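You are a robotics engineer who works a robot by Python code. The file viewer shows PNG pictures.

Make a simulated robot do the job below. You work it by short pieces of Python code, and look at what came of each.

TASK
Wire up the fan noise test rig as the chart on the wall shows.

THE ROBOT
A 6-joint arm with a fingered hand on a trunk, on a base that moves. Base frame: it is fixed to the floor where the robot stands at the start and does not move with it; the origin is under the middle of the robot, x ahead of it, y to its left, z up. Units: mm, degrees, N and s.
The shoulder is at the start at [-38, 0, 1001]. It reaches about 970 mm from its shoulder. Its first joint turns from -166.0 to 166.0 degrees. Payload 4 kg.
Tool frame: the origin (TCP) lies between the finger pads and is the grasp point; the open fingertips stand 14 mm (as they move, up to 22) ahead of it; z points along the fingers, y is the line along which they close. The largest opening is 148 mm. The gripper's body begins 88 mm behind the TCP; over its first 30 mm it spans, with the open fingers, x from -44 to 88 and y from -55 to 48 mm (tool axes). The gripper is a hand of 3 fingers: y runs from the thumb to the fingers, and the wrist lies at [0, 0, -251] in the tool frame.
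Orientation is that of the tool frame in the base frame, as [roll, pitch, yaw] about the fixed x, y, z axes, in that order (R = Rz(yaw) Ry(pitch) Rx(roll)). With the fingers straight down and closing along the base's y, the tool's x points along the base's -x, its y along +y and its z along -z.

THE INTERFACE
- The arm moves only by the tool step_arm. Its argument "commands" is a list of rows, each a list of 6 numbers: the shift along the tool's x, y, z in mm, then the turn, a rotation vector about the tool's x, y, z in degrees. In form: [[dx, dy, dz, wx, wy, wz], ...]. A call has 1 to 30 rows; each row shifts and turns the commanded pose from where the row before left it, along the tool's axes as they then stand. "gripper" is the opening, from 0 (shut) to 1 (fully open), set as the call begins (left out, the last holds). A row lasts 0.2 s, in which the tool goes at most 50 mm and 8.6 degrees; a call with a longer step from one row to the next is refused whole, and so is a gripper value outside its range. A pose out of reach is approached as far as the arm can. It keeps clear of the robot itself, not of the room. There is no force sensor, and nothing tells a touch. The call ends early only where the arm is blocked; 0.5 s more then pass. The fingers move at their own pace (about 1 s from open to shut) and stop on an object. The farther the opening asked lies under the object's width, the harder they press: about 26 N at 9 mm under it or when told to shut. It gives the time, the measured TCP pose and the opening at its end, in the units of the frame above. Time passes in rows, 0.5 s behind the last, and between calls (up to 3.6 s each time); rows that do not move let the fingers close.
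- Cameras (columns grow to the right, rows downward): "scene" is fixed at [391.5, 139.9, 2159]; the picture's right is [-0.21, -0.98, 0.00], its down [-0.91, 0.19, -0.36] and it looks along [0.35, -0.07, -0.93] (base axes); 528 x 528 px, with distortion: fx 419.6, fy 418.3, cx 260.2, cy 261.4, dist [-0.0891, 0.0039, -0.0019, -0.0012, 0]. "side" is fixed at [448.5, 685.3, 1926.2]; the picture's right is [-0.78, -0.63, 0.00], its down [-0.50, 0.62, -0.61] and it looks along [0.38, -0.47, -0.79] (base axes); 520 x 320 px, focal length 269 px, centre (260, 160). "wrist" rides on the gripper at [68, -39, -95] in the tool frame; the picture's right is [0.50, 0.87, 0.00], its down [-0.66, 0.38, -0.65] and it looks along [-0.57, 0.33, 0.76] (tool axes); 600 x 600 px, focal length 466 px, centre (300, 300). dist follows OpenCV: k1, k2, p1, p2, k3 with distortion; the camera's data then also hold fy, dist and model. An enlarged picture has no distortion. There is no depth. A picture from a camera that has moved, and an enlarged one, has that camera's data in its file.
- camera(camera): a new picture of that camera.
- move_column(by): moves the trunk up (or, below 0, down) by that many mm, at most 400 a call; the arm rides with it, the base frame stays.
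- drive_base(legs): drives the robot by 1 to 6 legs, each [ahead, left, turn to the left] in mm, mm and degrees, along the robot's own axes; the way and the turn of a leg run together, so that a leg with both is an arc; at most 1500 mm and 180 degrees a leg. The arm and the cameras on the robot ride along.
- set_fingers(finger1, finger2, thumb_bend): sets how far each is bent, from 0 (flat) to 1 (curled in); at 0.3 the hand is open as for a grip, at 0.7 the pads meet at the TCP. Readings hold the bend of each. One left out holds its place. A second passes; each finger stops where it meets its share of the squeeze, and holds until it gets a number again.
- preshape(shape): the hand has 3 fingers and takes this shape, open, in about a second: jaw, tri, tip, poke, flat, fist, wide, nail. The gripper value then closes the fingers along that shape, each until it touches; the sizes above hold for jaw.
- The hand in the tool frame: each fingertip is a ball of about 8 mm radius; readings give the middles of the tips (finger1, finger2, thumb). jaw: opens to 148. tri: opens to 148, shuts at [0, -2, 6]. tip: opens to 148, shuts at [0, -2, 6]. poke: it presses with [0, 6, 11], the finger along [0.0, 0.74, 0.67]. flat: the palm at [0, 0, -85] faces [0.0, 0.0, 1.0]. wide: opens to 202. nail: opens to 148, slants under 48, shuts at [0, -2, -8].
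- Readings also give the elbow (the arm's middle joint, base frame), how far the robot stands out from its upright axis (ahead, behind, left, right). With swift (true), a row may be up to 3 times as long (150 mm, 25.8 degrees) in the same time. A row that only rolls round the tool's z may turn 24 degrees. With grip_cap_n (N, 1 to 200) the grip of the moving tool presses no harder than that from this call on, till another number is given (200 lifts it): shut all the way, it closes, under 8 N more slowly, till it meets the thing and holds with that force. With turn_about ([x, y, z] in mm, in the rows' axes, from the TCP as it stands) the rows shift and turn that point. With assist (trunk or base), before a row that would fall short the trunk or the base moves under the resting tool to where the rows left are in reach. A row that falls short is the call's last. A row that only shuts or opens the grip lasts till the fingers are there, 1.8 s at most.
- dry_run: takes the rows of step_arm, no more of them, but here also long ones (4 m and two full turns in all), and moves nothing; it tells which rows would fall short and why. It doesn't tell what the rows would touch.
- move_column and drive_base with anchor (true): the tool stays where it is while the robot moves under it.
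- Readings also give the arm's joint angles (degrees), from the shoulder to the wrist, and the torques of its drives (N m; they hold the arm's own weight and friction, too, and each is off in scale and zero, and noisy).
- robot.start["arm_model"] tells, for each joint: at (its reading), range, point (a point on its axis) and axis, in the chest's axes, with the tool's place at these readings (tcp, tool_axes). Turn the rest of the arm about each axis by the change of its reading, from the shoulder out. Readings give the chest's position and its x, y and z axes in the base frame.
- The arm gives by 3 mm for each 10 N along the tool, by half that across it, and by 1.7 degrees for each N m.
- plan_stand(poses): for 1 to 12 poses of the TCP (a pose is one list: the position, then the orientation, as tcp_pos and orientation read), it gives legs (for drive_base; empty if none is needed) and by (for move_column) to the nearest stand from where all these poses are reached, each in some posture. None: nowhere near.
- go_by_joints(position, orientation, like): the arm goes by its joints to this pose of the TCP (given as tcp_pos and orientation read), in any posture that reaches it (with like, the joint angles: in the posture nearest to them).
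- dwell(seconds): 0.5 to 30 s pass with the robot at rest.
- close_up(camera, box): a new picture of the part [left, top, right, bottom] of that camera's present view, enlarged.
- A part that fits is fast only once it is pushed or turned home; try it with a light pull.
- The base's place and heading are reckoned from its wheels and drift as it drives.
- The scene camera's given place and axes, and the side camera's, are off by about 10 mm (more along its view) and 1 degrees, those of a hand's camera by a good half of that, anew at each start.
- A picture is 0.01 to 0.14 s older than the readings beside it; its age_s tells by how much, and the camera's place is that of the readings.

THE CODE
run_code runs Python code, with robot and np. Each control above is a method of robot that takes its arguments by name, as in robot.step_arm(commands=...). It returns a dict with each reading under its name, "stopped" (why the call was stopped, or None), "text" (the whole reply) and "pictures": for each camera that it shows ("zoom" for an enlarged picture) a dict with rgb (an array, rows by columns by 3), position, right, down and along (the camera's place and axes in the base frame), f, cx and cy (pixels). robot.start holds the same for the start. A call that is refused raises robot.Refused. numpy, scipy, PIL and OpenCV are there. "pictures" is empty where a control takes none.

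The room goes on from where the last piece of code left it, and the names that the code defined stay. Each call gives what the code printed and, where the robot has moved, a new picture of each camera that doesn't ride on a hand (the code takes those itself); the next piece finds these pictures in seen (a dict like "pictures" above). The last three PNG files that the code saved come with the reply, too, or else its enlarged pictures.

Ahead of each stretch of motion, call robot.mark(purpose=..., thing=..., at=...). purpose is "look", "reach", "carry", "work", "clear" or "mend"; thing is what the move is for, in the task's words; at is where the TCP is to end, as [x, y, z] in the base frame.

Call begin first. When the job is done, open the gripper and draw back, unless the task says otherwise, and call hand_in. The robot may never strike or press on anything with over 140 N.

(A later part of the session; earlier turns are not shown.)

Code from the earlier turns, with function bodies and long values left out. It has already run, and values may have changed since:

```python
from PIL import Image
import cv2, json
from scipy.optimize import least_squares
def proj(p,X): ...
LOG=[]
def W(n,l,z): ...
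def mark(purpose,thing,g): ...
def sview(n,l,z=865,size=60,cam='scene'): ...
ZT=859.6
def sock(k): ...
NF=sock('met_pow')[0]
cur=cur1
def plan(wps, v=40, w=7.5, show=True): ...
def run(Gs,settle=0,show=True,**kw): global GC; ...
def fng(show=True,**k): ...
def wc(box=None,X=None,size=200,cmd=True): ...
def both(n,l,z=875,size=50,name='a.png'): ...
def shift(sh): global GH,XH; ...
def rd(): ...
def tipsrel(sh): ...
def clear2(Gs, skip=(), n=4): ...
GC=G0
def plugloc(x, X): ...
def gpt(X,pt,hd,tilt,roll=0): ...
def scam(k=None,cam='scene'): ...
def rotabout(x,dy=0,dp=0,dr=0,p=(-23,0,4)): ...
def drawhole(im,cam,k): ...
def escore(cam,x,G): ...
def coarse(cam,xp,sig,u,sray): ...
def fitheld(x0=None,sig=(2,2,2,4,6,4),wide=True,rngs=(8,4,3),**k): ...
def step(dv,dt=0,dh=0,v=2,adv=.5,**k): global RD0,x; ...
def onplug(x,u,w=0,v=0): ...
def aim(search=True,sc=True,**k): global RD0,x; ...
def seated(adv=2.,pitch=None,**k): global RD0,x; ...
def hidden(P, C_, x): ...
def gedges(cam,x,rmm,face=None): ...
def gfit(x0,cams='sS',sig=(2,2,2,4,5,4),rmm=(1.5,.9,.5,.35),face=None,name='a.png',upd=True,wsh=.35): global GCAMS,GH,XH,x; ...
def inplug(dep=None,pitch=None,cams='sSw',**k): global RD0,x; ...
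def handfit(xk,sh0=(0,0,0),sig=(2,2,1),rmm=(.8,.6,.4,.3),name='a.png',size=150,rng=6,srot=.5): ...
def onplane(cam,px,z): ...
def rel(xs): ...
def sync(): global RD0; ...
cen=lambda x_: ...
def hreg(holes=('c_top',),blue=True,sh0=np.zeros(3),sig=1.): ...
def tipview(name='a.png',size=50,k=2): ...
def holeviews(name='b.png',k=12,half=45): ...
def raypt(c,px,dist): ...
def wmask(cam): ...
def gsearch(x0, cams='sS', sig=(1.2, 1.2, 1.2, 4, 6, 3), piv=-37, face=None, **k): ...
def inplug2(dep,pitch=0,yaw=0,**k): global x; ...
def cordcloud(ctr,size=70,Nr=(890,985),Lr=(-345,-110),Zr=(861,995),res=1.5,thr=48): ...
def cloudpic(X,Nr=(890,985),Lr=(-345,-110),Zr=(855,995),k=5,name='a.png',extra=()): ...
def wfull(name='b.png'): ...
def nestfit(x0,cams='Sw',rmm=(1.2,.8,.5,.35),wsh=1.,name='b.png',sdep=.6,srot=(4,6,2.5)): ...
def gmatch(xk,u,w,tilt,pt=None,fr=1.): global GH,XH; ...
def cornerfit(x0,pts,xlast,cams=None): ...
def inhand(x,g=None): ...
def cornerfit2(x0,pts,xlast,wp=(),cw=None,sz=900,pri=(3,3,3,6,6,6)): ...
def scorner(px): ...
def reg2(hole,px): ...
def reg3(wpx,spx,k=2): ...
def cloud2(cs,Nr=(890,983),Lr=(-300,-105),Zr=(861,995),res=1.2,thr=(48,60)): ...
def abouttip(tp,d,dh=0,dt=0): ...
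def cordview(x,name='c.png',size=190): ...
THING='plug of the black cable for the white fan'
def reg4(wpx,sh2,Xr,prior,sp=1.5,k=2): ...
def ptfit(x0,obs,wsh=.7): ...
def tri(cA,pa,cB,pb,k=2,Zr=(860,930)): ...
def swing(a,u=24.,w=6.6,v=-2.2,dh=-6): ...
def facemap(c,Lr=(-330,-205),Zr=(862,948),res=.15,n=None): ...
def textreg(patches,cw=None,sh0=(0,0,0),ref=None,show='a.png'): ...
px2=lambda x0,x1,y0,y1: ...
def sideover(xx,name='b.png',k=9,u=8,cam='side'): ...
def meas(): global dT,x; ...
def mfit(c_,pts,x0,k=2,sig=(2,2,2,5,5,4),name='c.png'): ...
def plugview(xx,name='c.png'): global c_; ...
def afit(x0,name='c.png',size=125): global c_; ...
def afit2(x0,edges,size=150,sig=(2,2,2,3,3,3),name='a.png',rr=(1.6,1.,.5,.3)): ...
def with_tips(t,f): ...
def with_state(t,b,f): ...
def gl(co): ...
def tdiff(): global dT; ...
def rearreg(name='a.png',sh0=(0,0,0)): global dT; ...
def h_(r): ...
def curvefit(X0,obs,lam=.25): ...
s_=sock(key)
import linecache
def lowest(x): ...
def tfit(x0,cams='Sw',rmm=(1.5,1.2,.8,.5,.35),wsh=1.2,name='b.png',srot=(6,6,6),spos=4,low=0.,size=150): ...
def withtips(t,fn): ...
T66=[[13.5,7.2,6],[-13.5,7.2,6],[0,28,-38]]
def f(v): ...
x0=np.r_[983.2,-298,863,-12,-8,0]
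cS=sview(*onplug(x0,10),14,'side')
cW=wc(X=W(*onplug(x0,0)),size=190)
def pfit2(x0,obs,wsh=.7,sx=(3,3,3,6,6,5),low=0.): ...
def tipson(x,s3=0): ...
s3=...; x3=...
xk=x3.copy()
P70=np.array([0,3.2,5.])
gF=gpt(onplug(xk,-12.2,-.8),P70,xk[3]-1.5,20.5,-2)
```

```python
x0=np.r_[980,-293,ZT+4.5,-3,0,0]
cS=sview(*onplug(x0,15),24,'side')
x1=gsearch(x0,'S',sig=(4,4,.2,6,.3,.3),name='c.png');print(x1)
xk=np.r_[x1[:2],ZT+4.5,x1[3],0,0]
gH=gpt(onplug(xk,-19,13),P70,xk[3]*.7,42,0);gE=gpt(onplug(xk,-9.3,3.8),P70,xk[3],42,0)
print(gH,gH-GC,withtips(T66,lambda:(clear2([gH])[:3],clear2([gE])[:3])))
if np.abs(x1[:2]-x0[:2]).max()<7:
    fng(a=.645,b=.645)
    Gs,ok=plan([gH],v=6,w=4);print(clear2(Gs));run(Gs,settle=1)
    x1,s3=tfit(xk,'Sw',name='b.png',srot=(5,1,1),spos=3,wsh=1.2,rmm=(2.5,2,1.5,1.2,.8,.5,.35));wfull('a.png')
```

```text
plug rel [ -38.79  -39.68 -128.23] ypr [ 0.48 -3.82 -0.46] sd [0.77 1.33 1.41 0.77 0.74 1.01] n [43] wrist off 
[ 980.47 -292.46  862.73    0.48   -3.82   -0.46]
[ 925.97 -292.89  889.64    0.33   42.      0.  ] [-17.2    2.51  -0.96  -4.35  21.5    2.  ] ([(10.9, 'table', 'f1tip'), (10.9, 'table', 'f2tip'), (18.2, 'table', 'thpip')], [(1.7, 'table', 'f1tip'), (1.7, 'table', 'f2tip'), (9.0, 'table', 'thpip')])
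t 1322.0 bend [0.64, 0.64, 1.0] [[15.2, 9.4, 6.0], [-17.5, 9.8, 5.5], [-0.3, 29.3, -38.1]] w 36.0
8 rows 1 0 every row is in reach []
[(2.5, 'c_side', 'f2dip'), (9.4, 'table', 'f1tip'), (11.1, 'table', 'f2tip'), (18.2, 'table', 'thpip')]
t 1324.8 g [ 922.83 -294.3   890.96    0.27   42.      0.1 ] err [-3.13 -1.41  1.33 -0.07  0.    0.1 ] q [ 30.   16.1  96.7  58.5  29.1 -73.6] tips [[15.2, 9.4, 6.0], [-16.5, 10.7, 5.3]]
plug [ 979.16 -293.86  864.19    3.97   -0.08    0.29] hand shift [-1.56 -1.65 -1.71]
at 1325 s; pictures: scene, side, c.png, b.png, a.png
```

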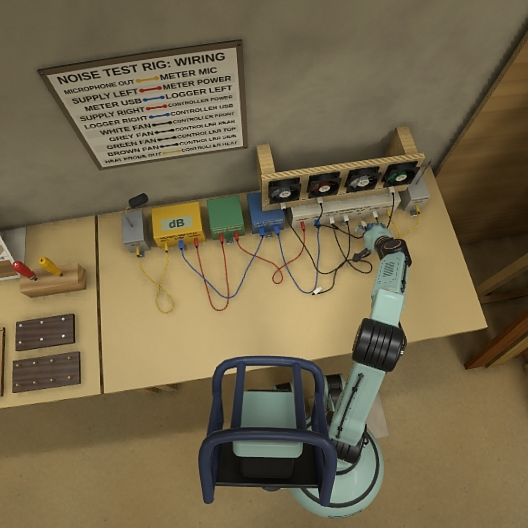

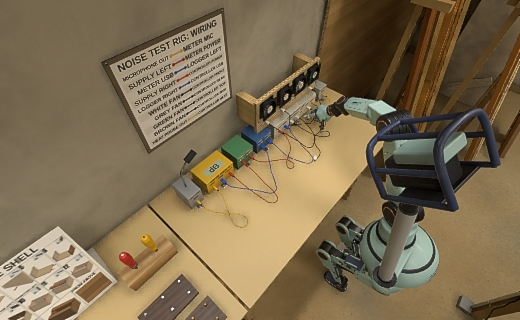

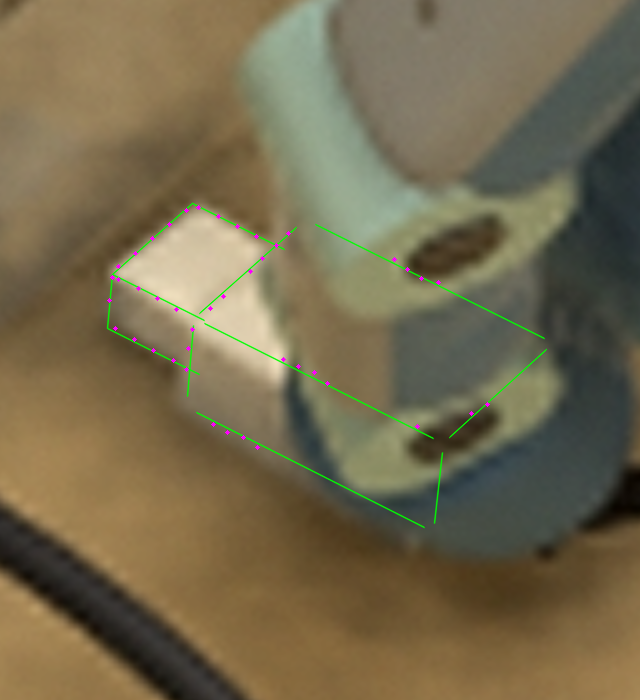

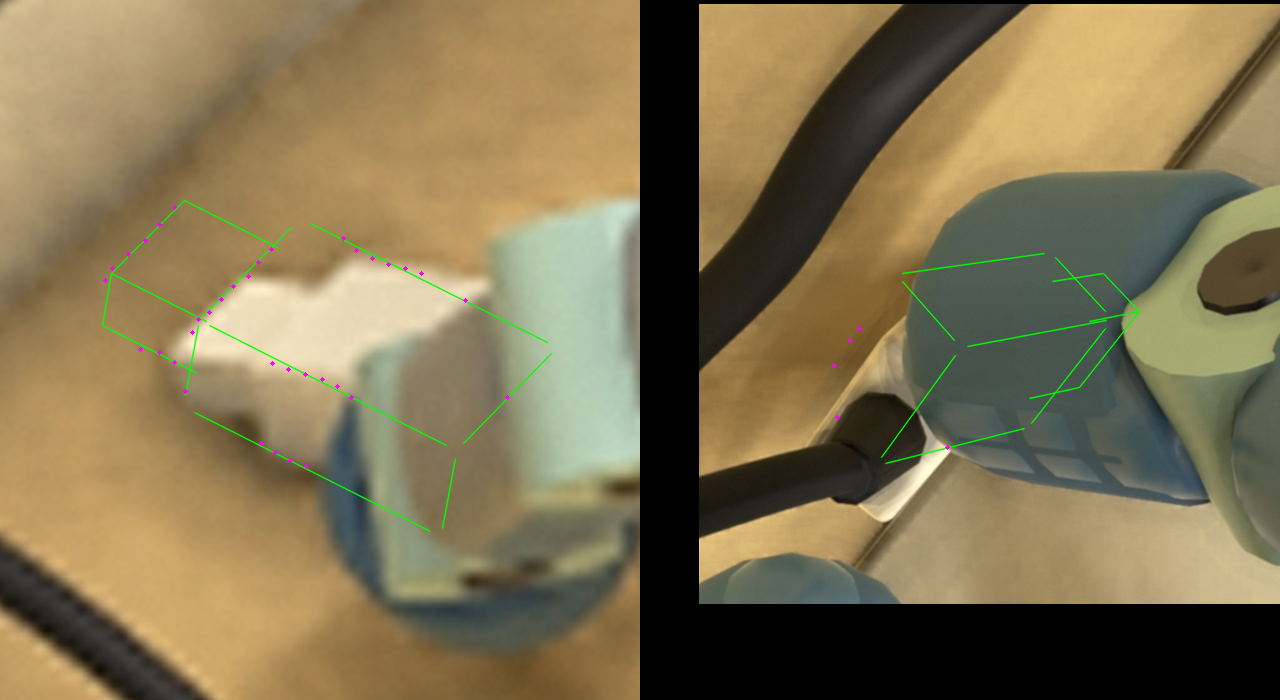

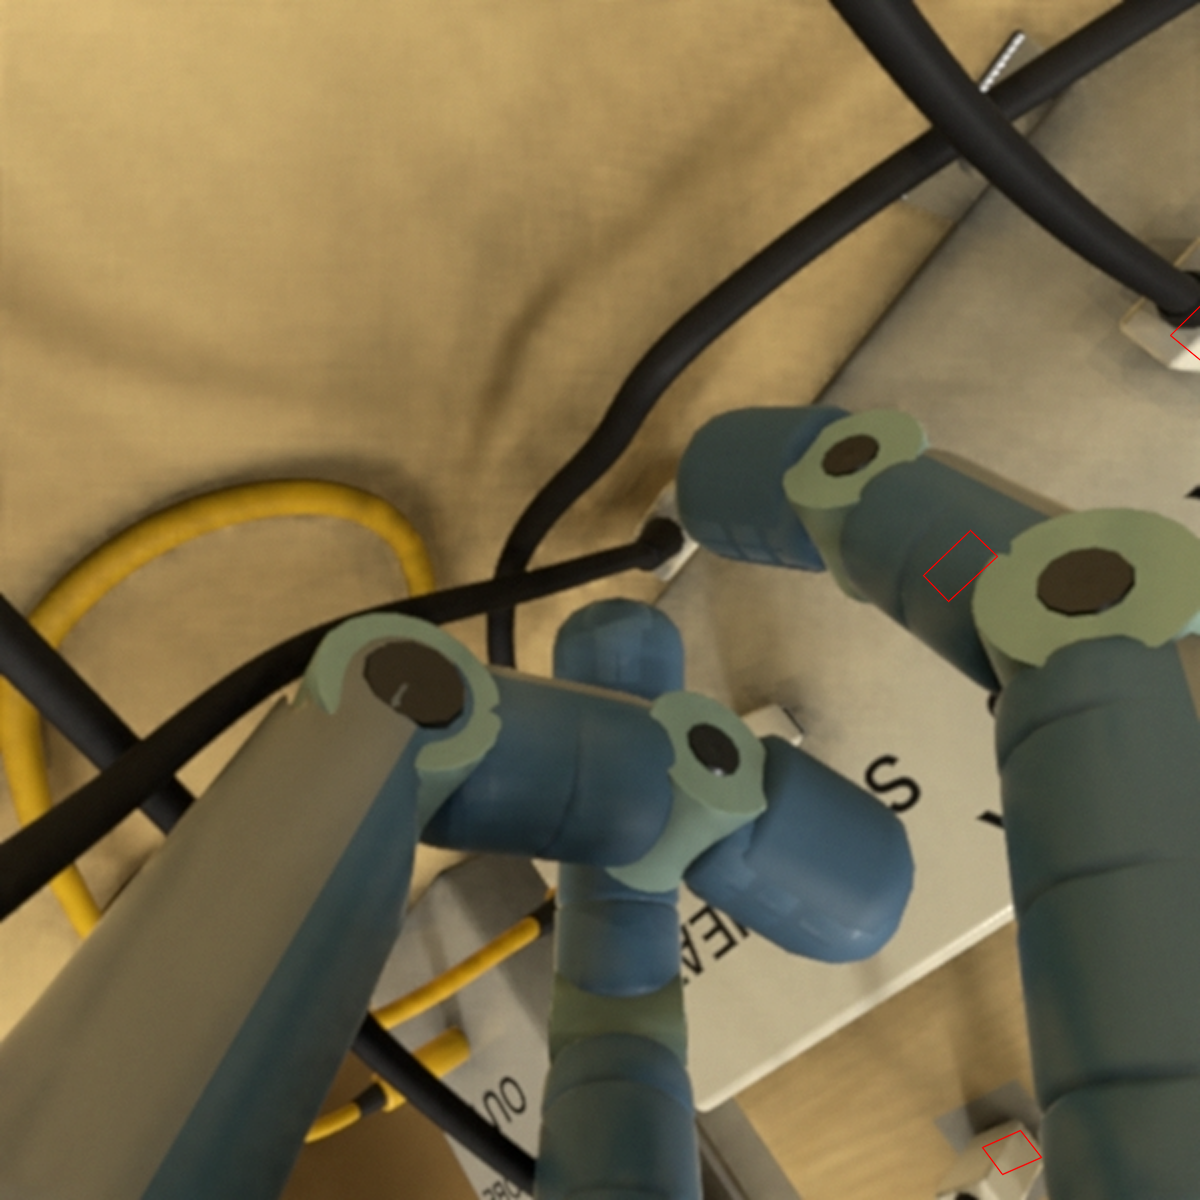

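```python
x0=np.r_[972,-293,863,3,-10,0];x0[2]-=lowest(x0)
x1=gsearch(x0,'S',sig=(3,3,.3,5,6,2),name='c.png');x1[2]-=lowest(x1);x1,_=tfit(x1,'S',name='c.png',srot=(4,5,2),spos=2)
s3=handfit(x1,sig=(1.5,1.5,1.5),name='b.png',rng=4,srot=2)
print(tipson(x1,s3));cordview(x1-np.r_[s3,0,0,0],'a.png')
```

```text
plug rel [ -48.14  -41.17 -132.62] ypr [  1.72 -16.76  -4.14] sd [0.75 1.29 1.37 0.79 0.66 1.46] n [28] wrist off 
plug [ 971.64 -293.06  862.08    1.23  -21.26   -2.02] hand shift [-0. -0. -0.]
hand shift [2.66 3.41 1.26] rot [ 1.68 -4.09  1.31] ray [ 0.82 -0.44 -0.37] n 16
[[-6.9, 19.3, 7.5], [-7.4, -12.5, 7.6]]
at 1325 s; pictures: c.png, b.png, a.png
```

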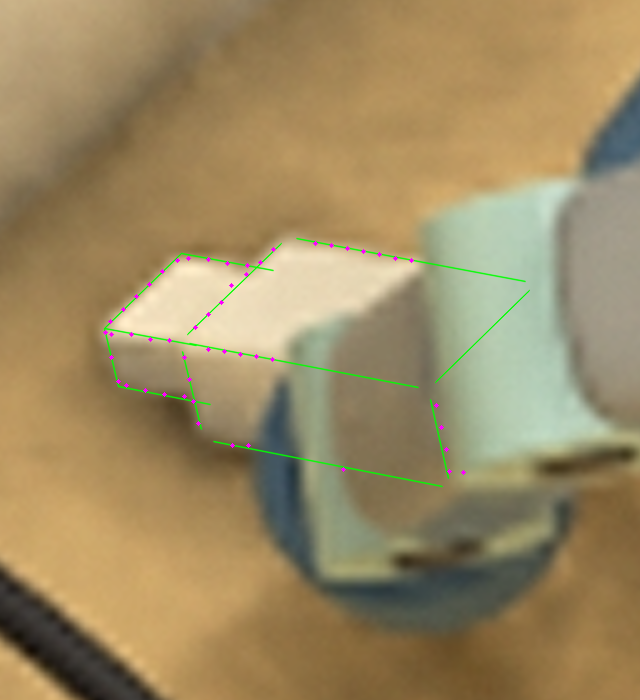

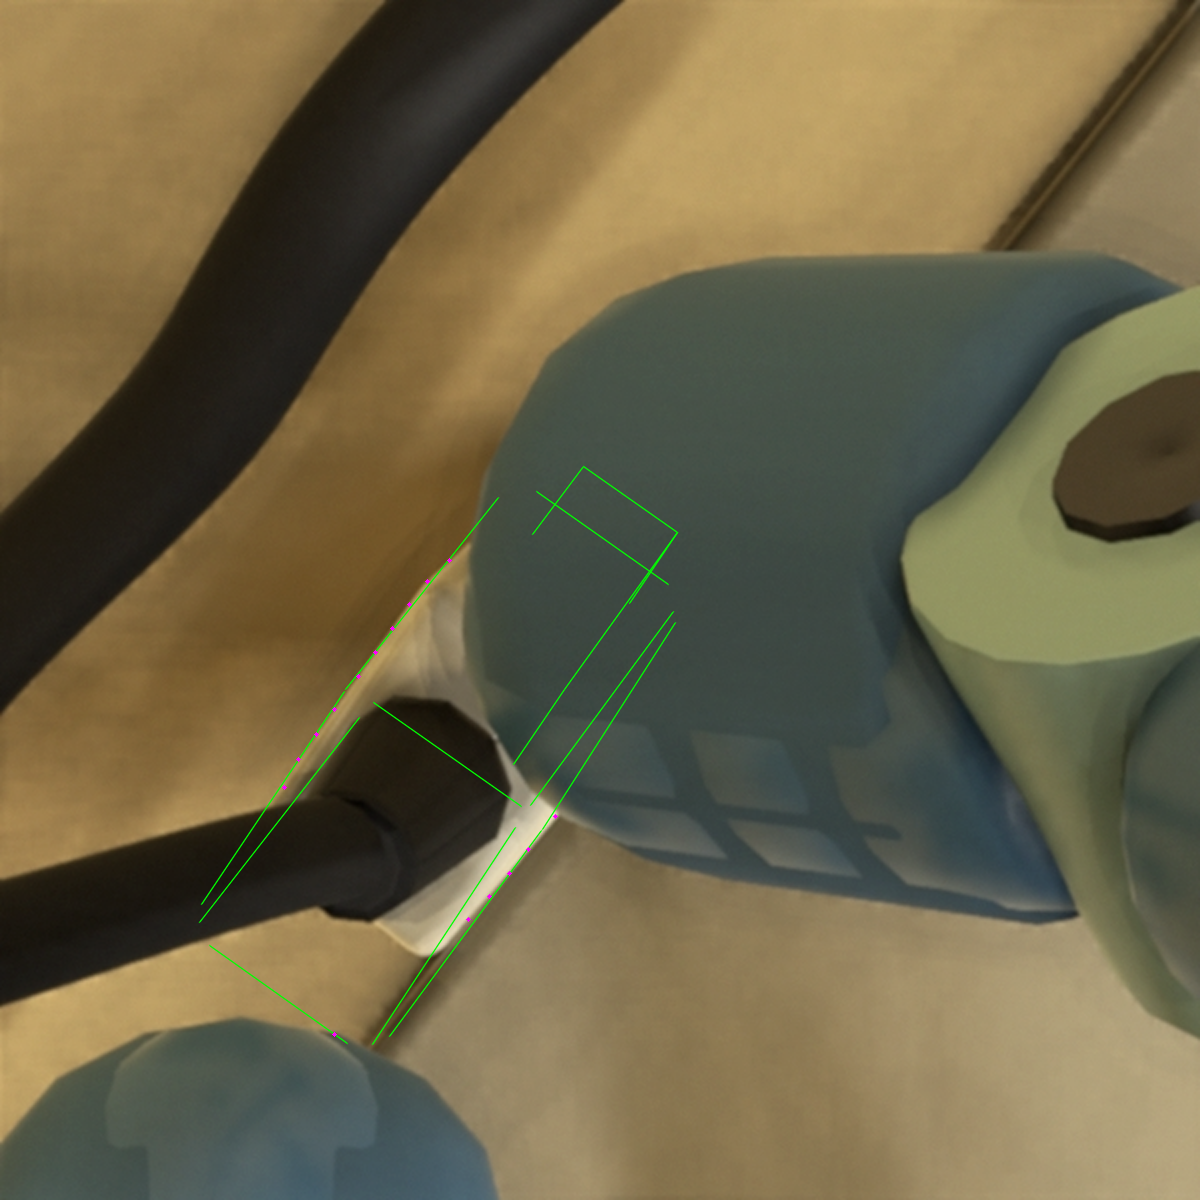

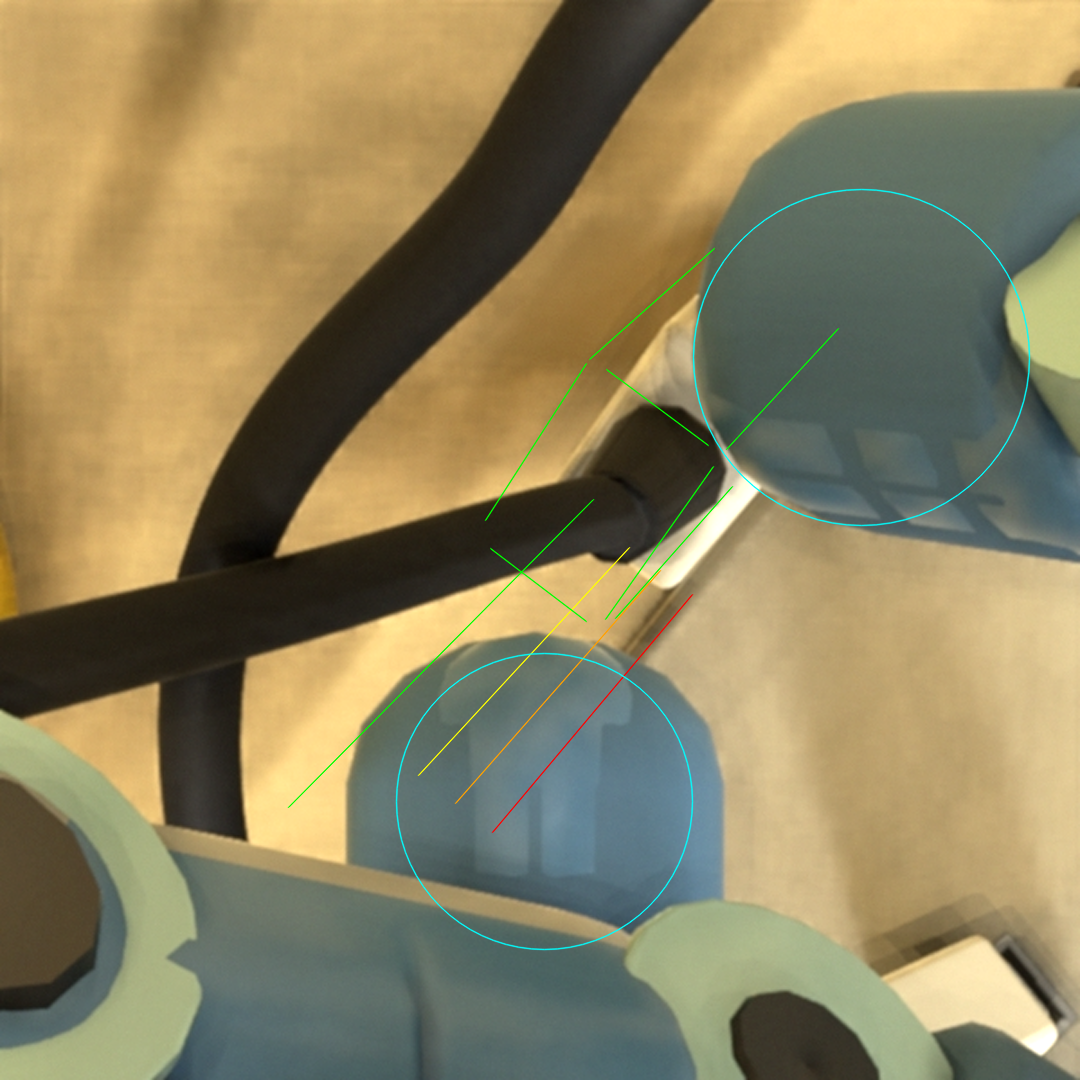

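```python
cs_=sock('c_side')
cW2=wc(X=W(*(cs_+[-10,0,0])),size=130);Image.fromarray(cv2.resize(np.clip(cW2['rgb']*1.3,0,255).astype(np.uint8),None,fx=1.6,fy=1.6,interpolation=cv2.INTER_CUBIC)).save('a.png')
both(*(cs_+[-22,12,-5]),26,'b.png')
cW=wc(X=W(*onplug(x1,15)),size=150)
x3,s3=pfit2(x1,[(cW,2,.25,[((0,-7,4.5),(430,962)),((-9,0,0),(358,858))],[(((0,-7,4.5),(22,-7,4.5)),(555,822)),(((0,-7,4.5),(0,-7,-4.5)),(376,922)),(((0,-7,-4.5),(0,7,-4.5)),(283,793)),(((0,-7,-4.5),(0,7,-4.5)),(375,650)),(((0,7,-4.5),(22,7,-4.5)),(465,550))])],sx=(.5,.5,.5,3,3,3),wsh=1.2)
print(tipson(x3,s3));cordview(x3-np.r_[s3,0,0,0],'c.png')
```

```text
[ 971.69 -293.05  861.98    0.3   -21.54    0.64    0.29    0.04   -0.4 ] [ 0.5  0.9 -0.2 -0.1  0.   0.2 -1.2  1.  -0.6  0.1  0.  -0.2 -0.3 -0.1  0.9  0.2  0.  -0.3  0. ]
[[-9.7, 15.6, 4.5], [-9.8, -16.1, 6.3]]
at 1325 s; pictures: a.png, b.png, c.png
```

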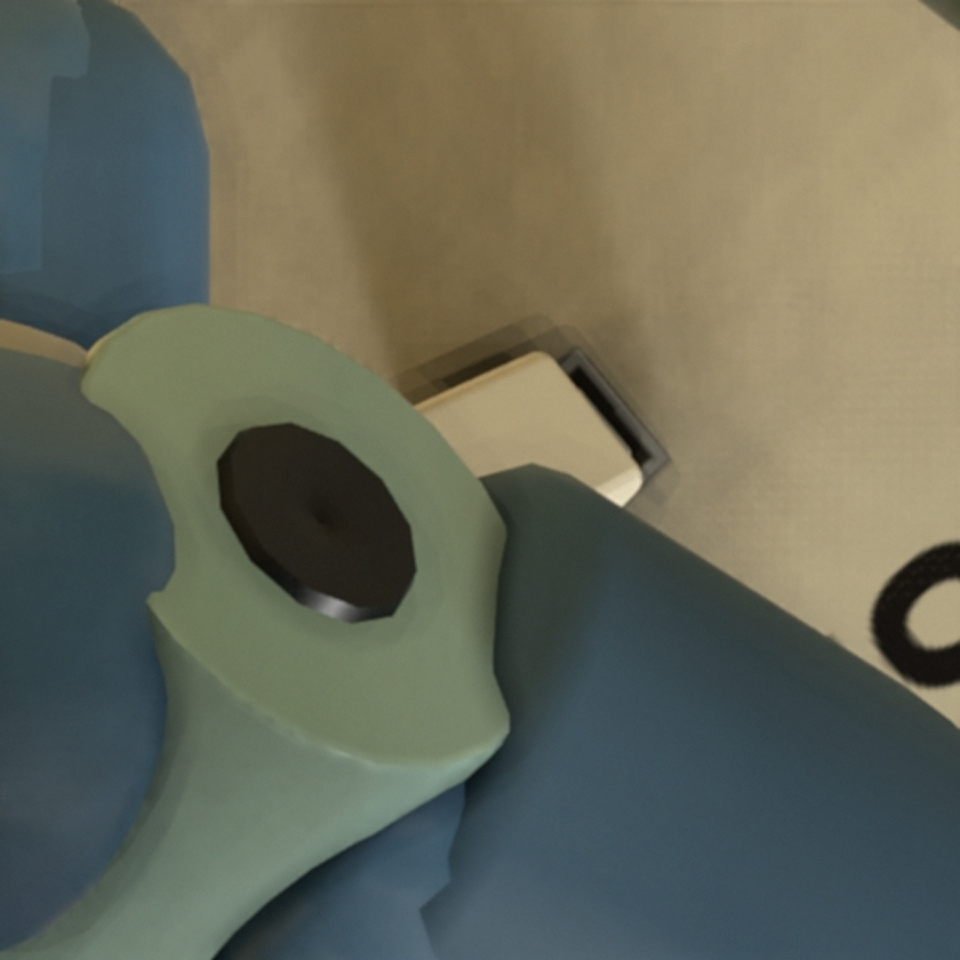

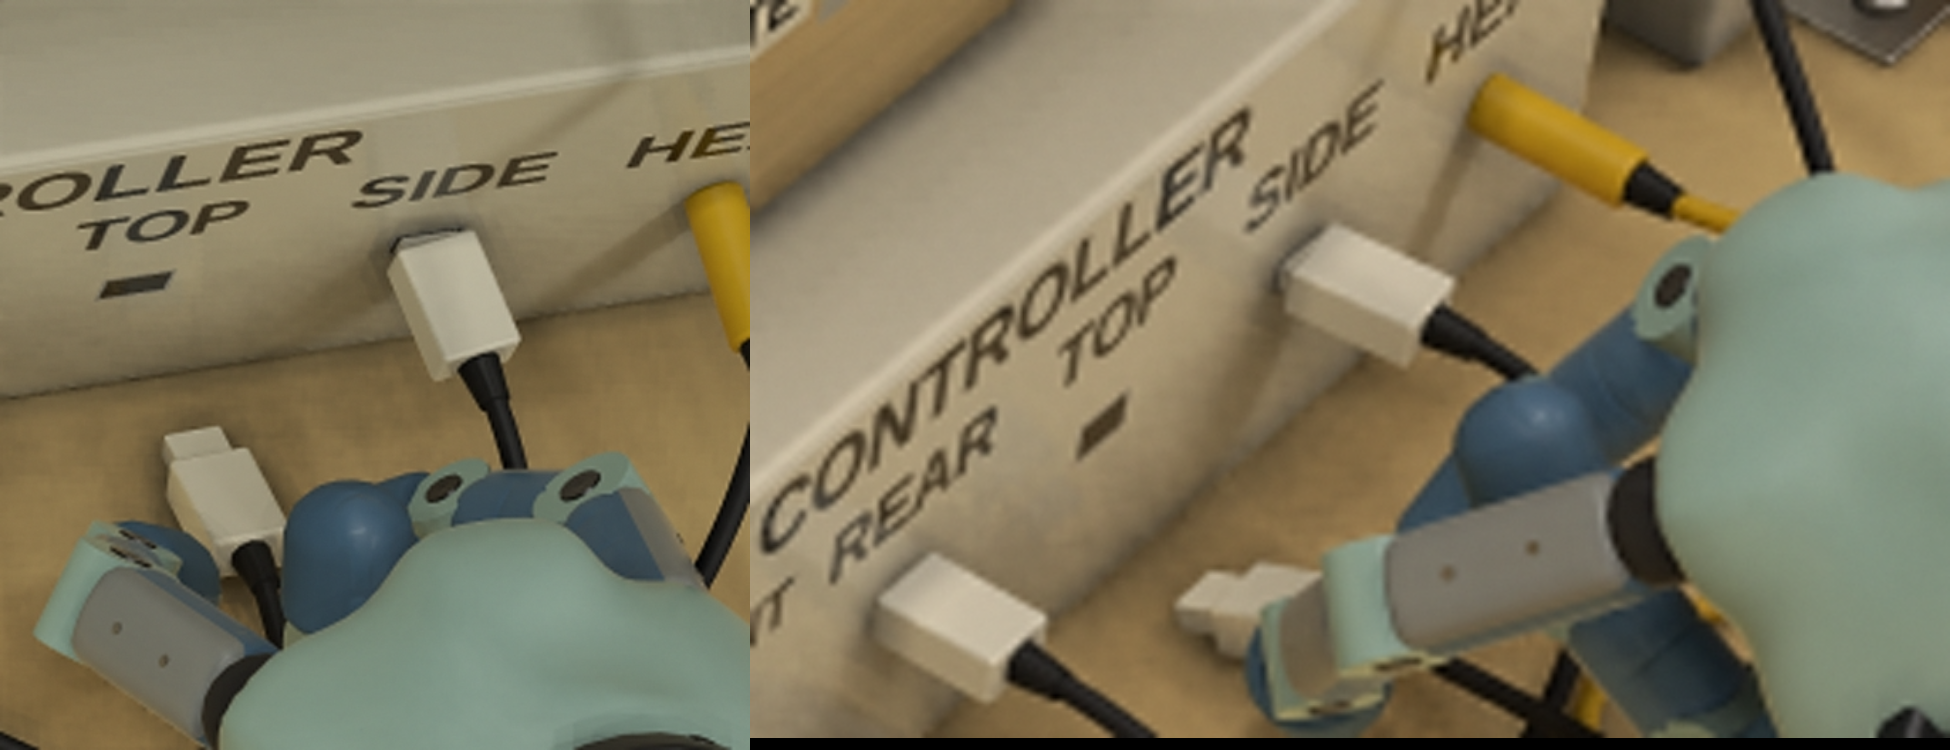

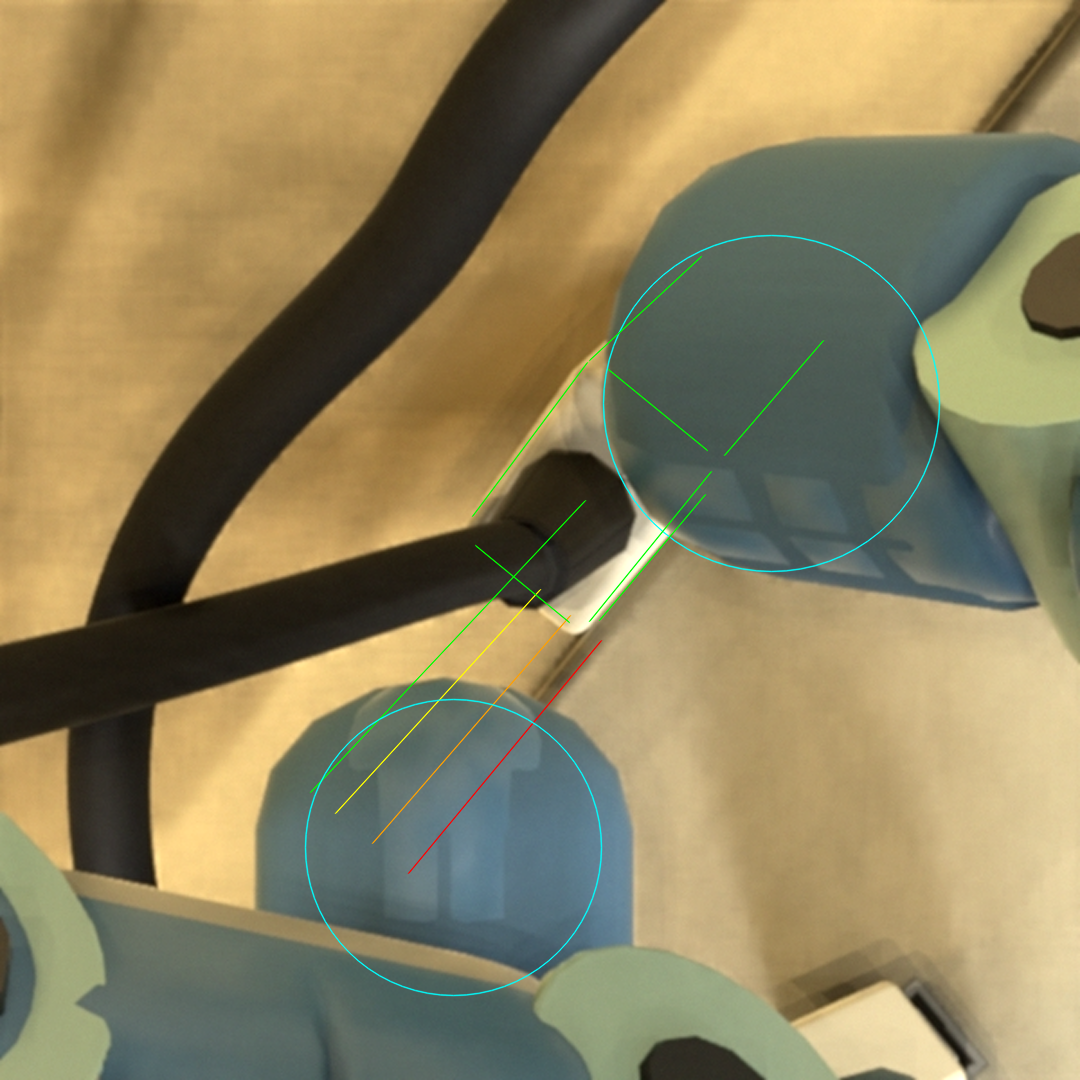

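```python
shift(s3*.8);RD0=rd()
be=onplug(x3,-9);xk=np.r_[be[0]+39,be[1],ZT+4.5,0,0,0]
gF=gpt(onplug(xk,-10.5,4.3),P70,0.3,42,0);print(gF-GC,clear2([gF])[:4])
Gs,ok=plan([gF],v=3.5,w=1.5);run(Gs,settle=1)
x0=xk+[2,0,0,0,-5,0];x0[2]-=lowest(x0)
x1=gsearch(x0,'sS',sig=(3,3,1,5,6,2),name='c.png');x1[2]-=lowest(x1);x1,_=tfit(x1,'sS',name='c.png',srot=(4,5,2),spos=2)
print(tipson(x1),cur['joint torques']);cordview(x1,'a.png');both(*(cs_+[-30,22,-15]),26,'b.png')
```

```text
[ 2.68 -0.34 -9.02 -0.03  0.    0.  ] [(3.7, 'table', 'f1tip'), (5.1, 'table', 'f2tip'), (9.5, 'table', 'thpip'), (20.0, 'c_side', 'f2tipdip')]
3 rows 1 0 every row is in reach []
t 1325.7 g [ 924.85 -294.49  881.76    0.27   42.      0.1 ] err [-3.56 -1.23  0.83 -0.03  0.    0.1 ] q [ 29.7  16.9  96.8  59.9  28.3 -75.1] tips [[15.2, 9.4, 6.0], [-16.5, 10.7, 5.3]]
plug rel [ -42.69  -41.08 -127.87] ypr [-0.26 -2.84 -1.46] sd [0.05 0.06 0.11 0.2  0.35 0.47] n [82, 57] wrist off 
plug [ 976.38 -293.61  863.65    0.34   -1.53   -1.27] hand shift [-0. -0. -0.]
[[-7.4, 15.7, 7.5], [-6.9, -16.1, 8.2]] [4.13, -17.54, 0.74, -5.95, 0.33, -0.2, 0.09]
at 1326 s; pictures: scene, side, c.png, a.png, b.png
```

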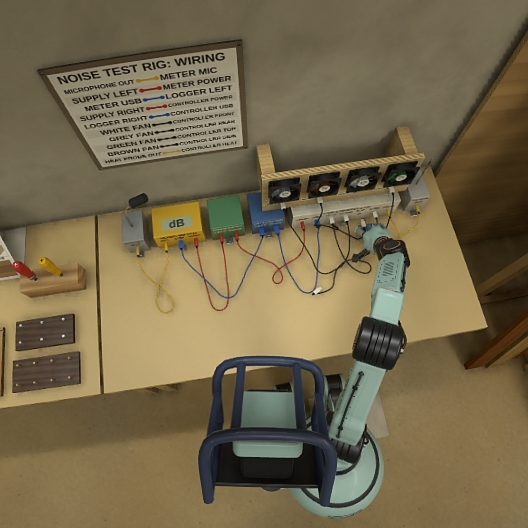

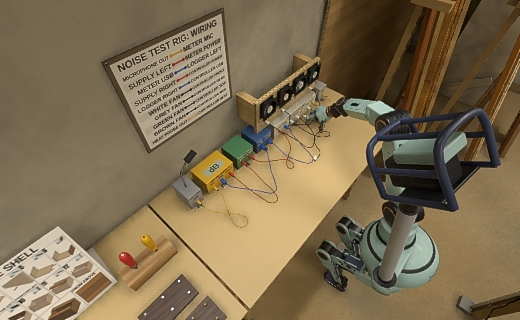

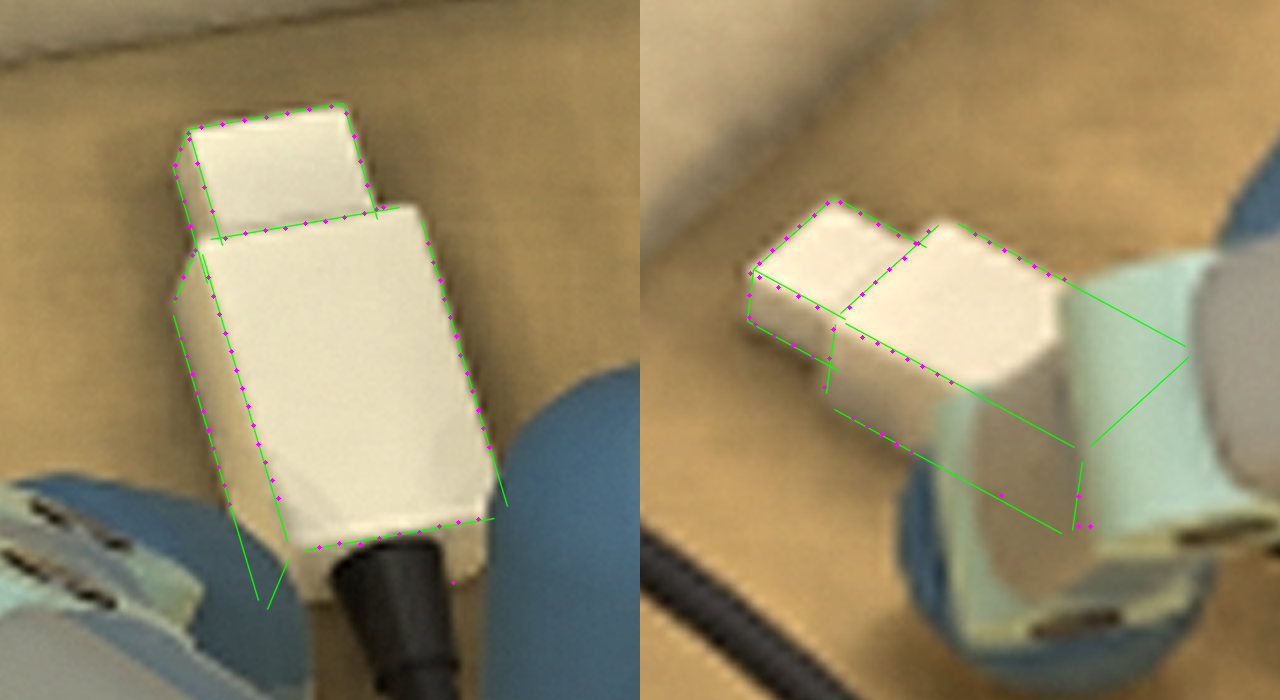

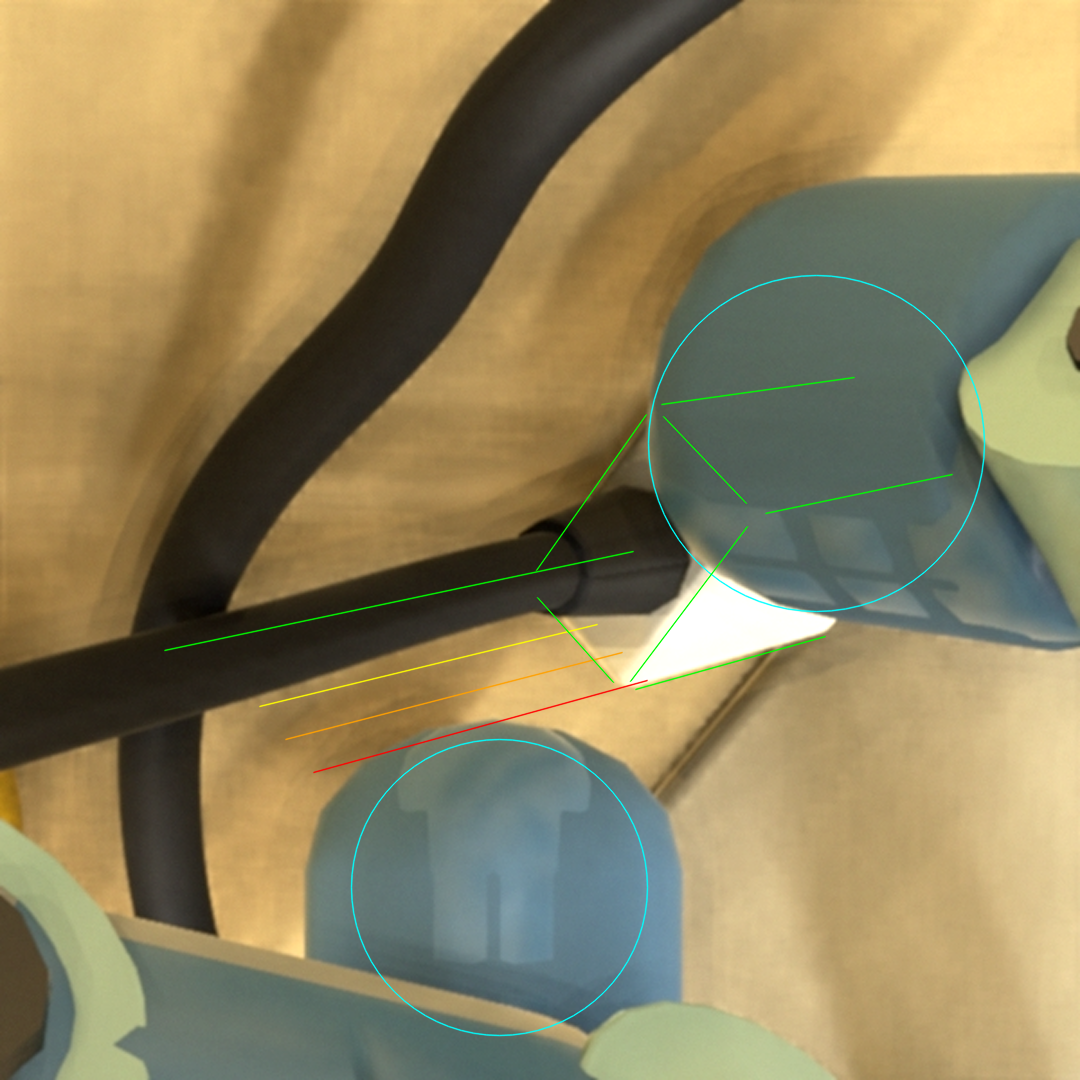

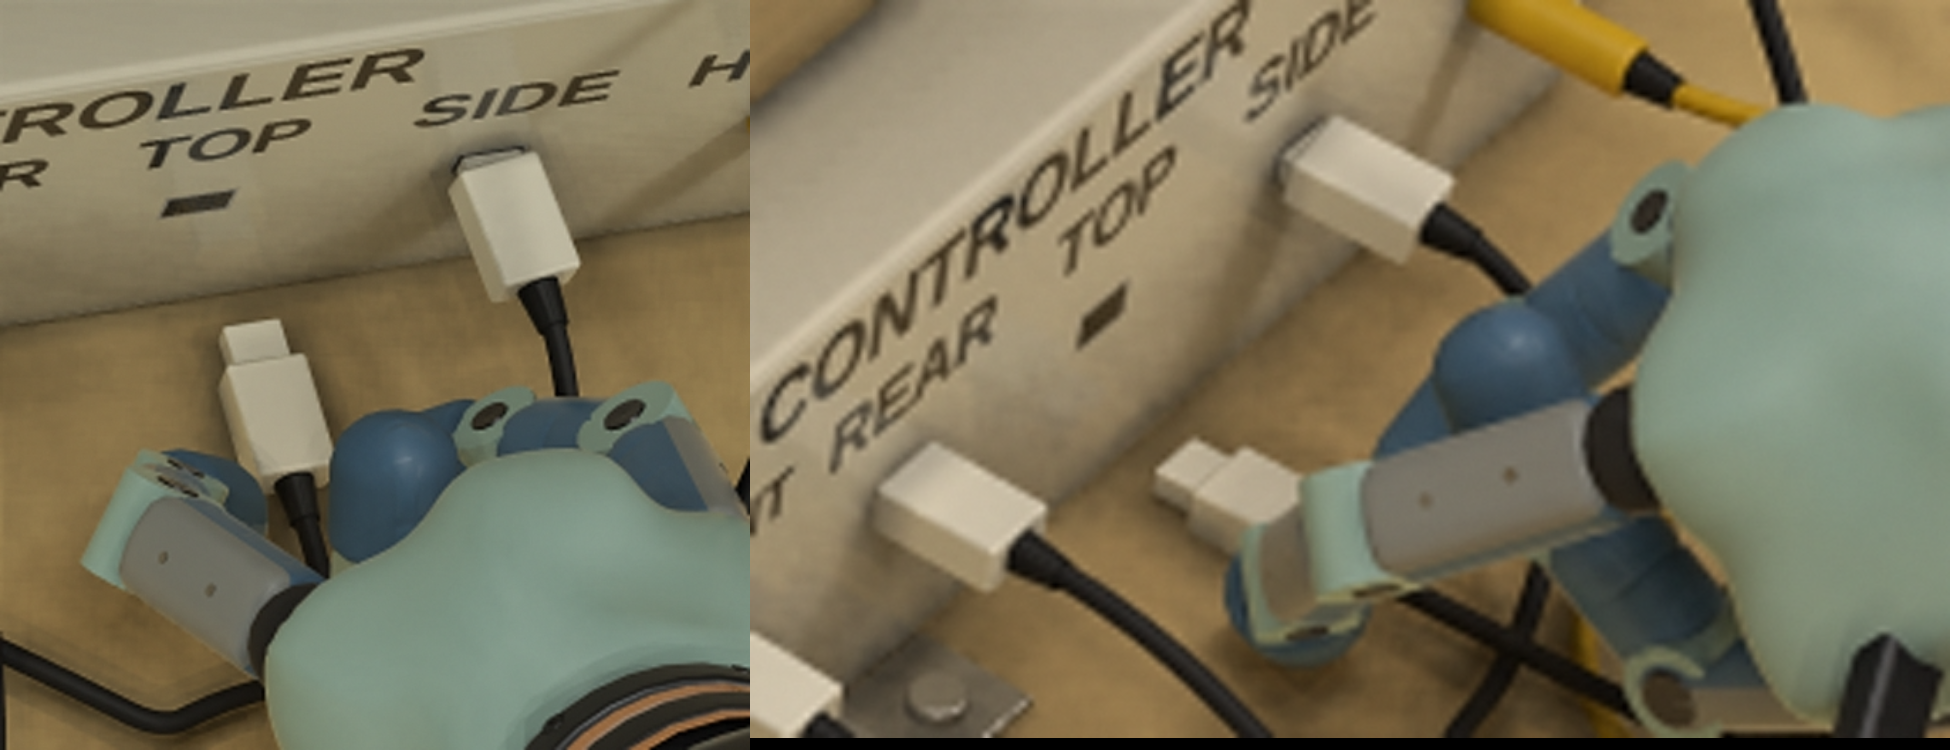

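```python
xk=np.r_[976.5,-293.7,ZT+4.5,0,0,0]
fng(a=.688,b=.688);print(tipson(xk))
G0=GC.copy();adv=(NF-xk[0])+(-7.2-np.mean([t[0] for t in tipson(xk)]));print(adv)
run(np.array([G0+np.array([adv,0.1,-.5,0,0,0])*f for f in (.25,.5,.75,1)]),settle=0)
xk[0]=NF;x1,_=tfit(xk,'sS',name='c.png',srot=(4,3,2),spos=2);print(tipson(x1),cur['joint torques']);cordview(x1,'b.png')
fng(a=.725,b=.725)
x2,_=tfit(x1,'sS',name='c.png',srot=(4,3,2),spos=2);print(tipson(x2),cur['joint torques']);cordview(x2,'a.png')
```

```text
t 1327.0 bend [0.68, 0.68, 1.0] [[10.0, 5.4, 5.8], [-9.6, 6.9, 6.2], [0.0, 28.8, -40.5]] w 37.7
[[-10.5, 10.5, 5.2], [-9.0, -9.1, 5.9]]
10.470132807514734
t 1328.4 g [ 934.77 -294.56  880.96    0.27   42.      0.1 ] err [-4.12 -1.4   0.53 -0.03  0.    0.1 ] q [ 29.1  18.2  94.7  58.3  28.4 -73. ] tips [[10.0, 5.4, 5.8], [-9.7, 5.6, 6.1]]
plug [ 984.15 -292.31  865.8     2.26    2.71   -2.47] hand shift [-0. -0. -0.]
[[-7.1, 10.4, 5.2], [-7.4, -9.2, 4.3]] [3.42, -18.33, 0.62, -6.85, 0.47, -0.41, 0.04]
t 1329.6 bend [0.71, 0.7, 1.0] [[5.4, 1.2, 5.1], [-6.8, 2.6, 5.1], [-1.0, 28.1, -40.5]] w 36.7
plug [ 982.28 -293.35  867.52    0.63    6.96   -1.16] hand shift [-0. -0. -0.]
[[-9.1, 6.0, 3.9], [-8.0, -6.3, 4.4]] [3.32, -17.24, 0.28, -5.17, 0.24, -0.05, 0.04]
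at 1330 s; pictures: scene, side, b.png, c.png, a.png
```

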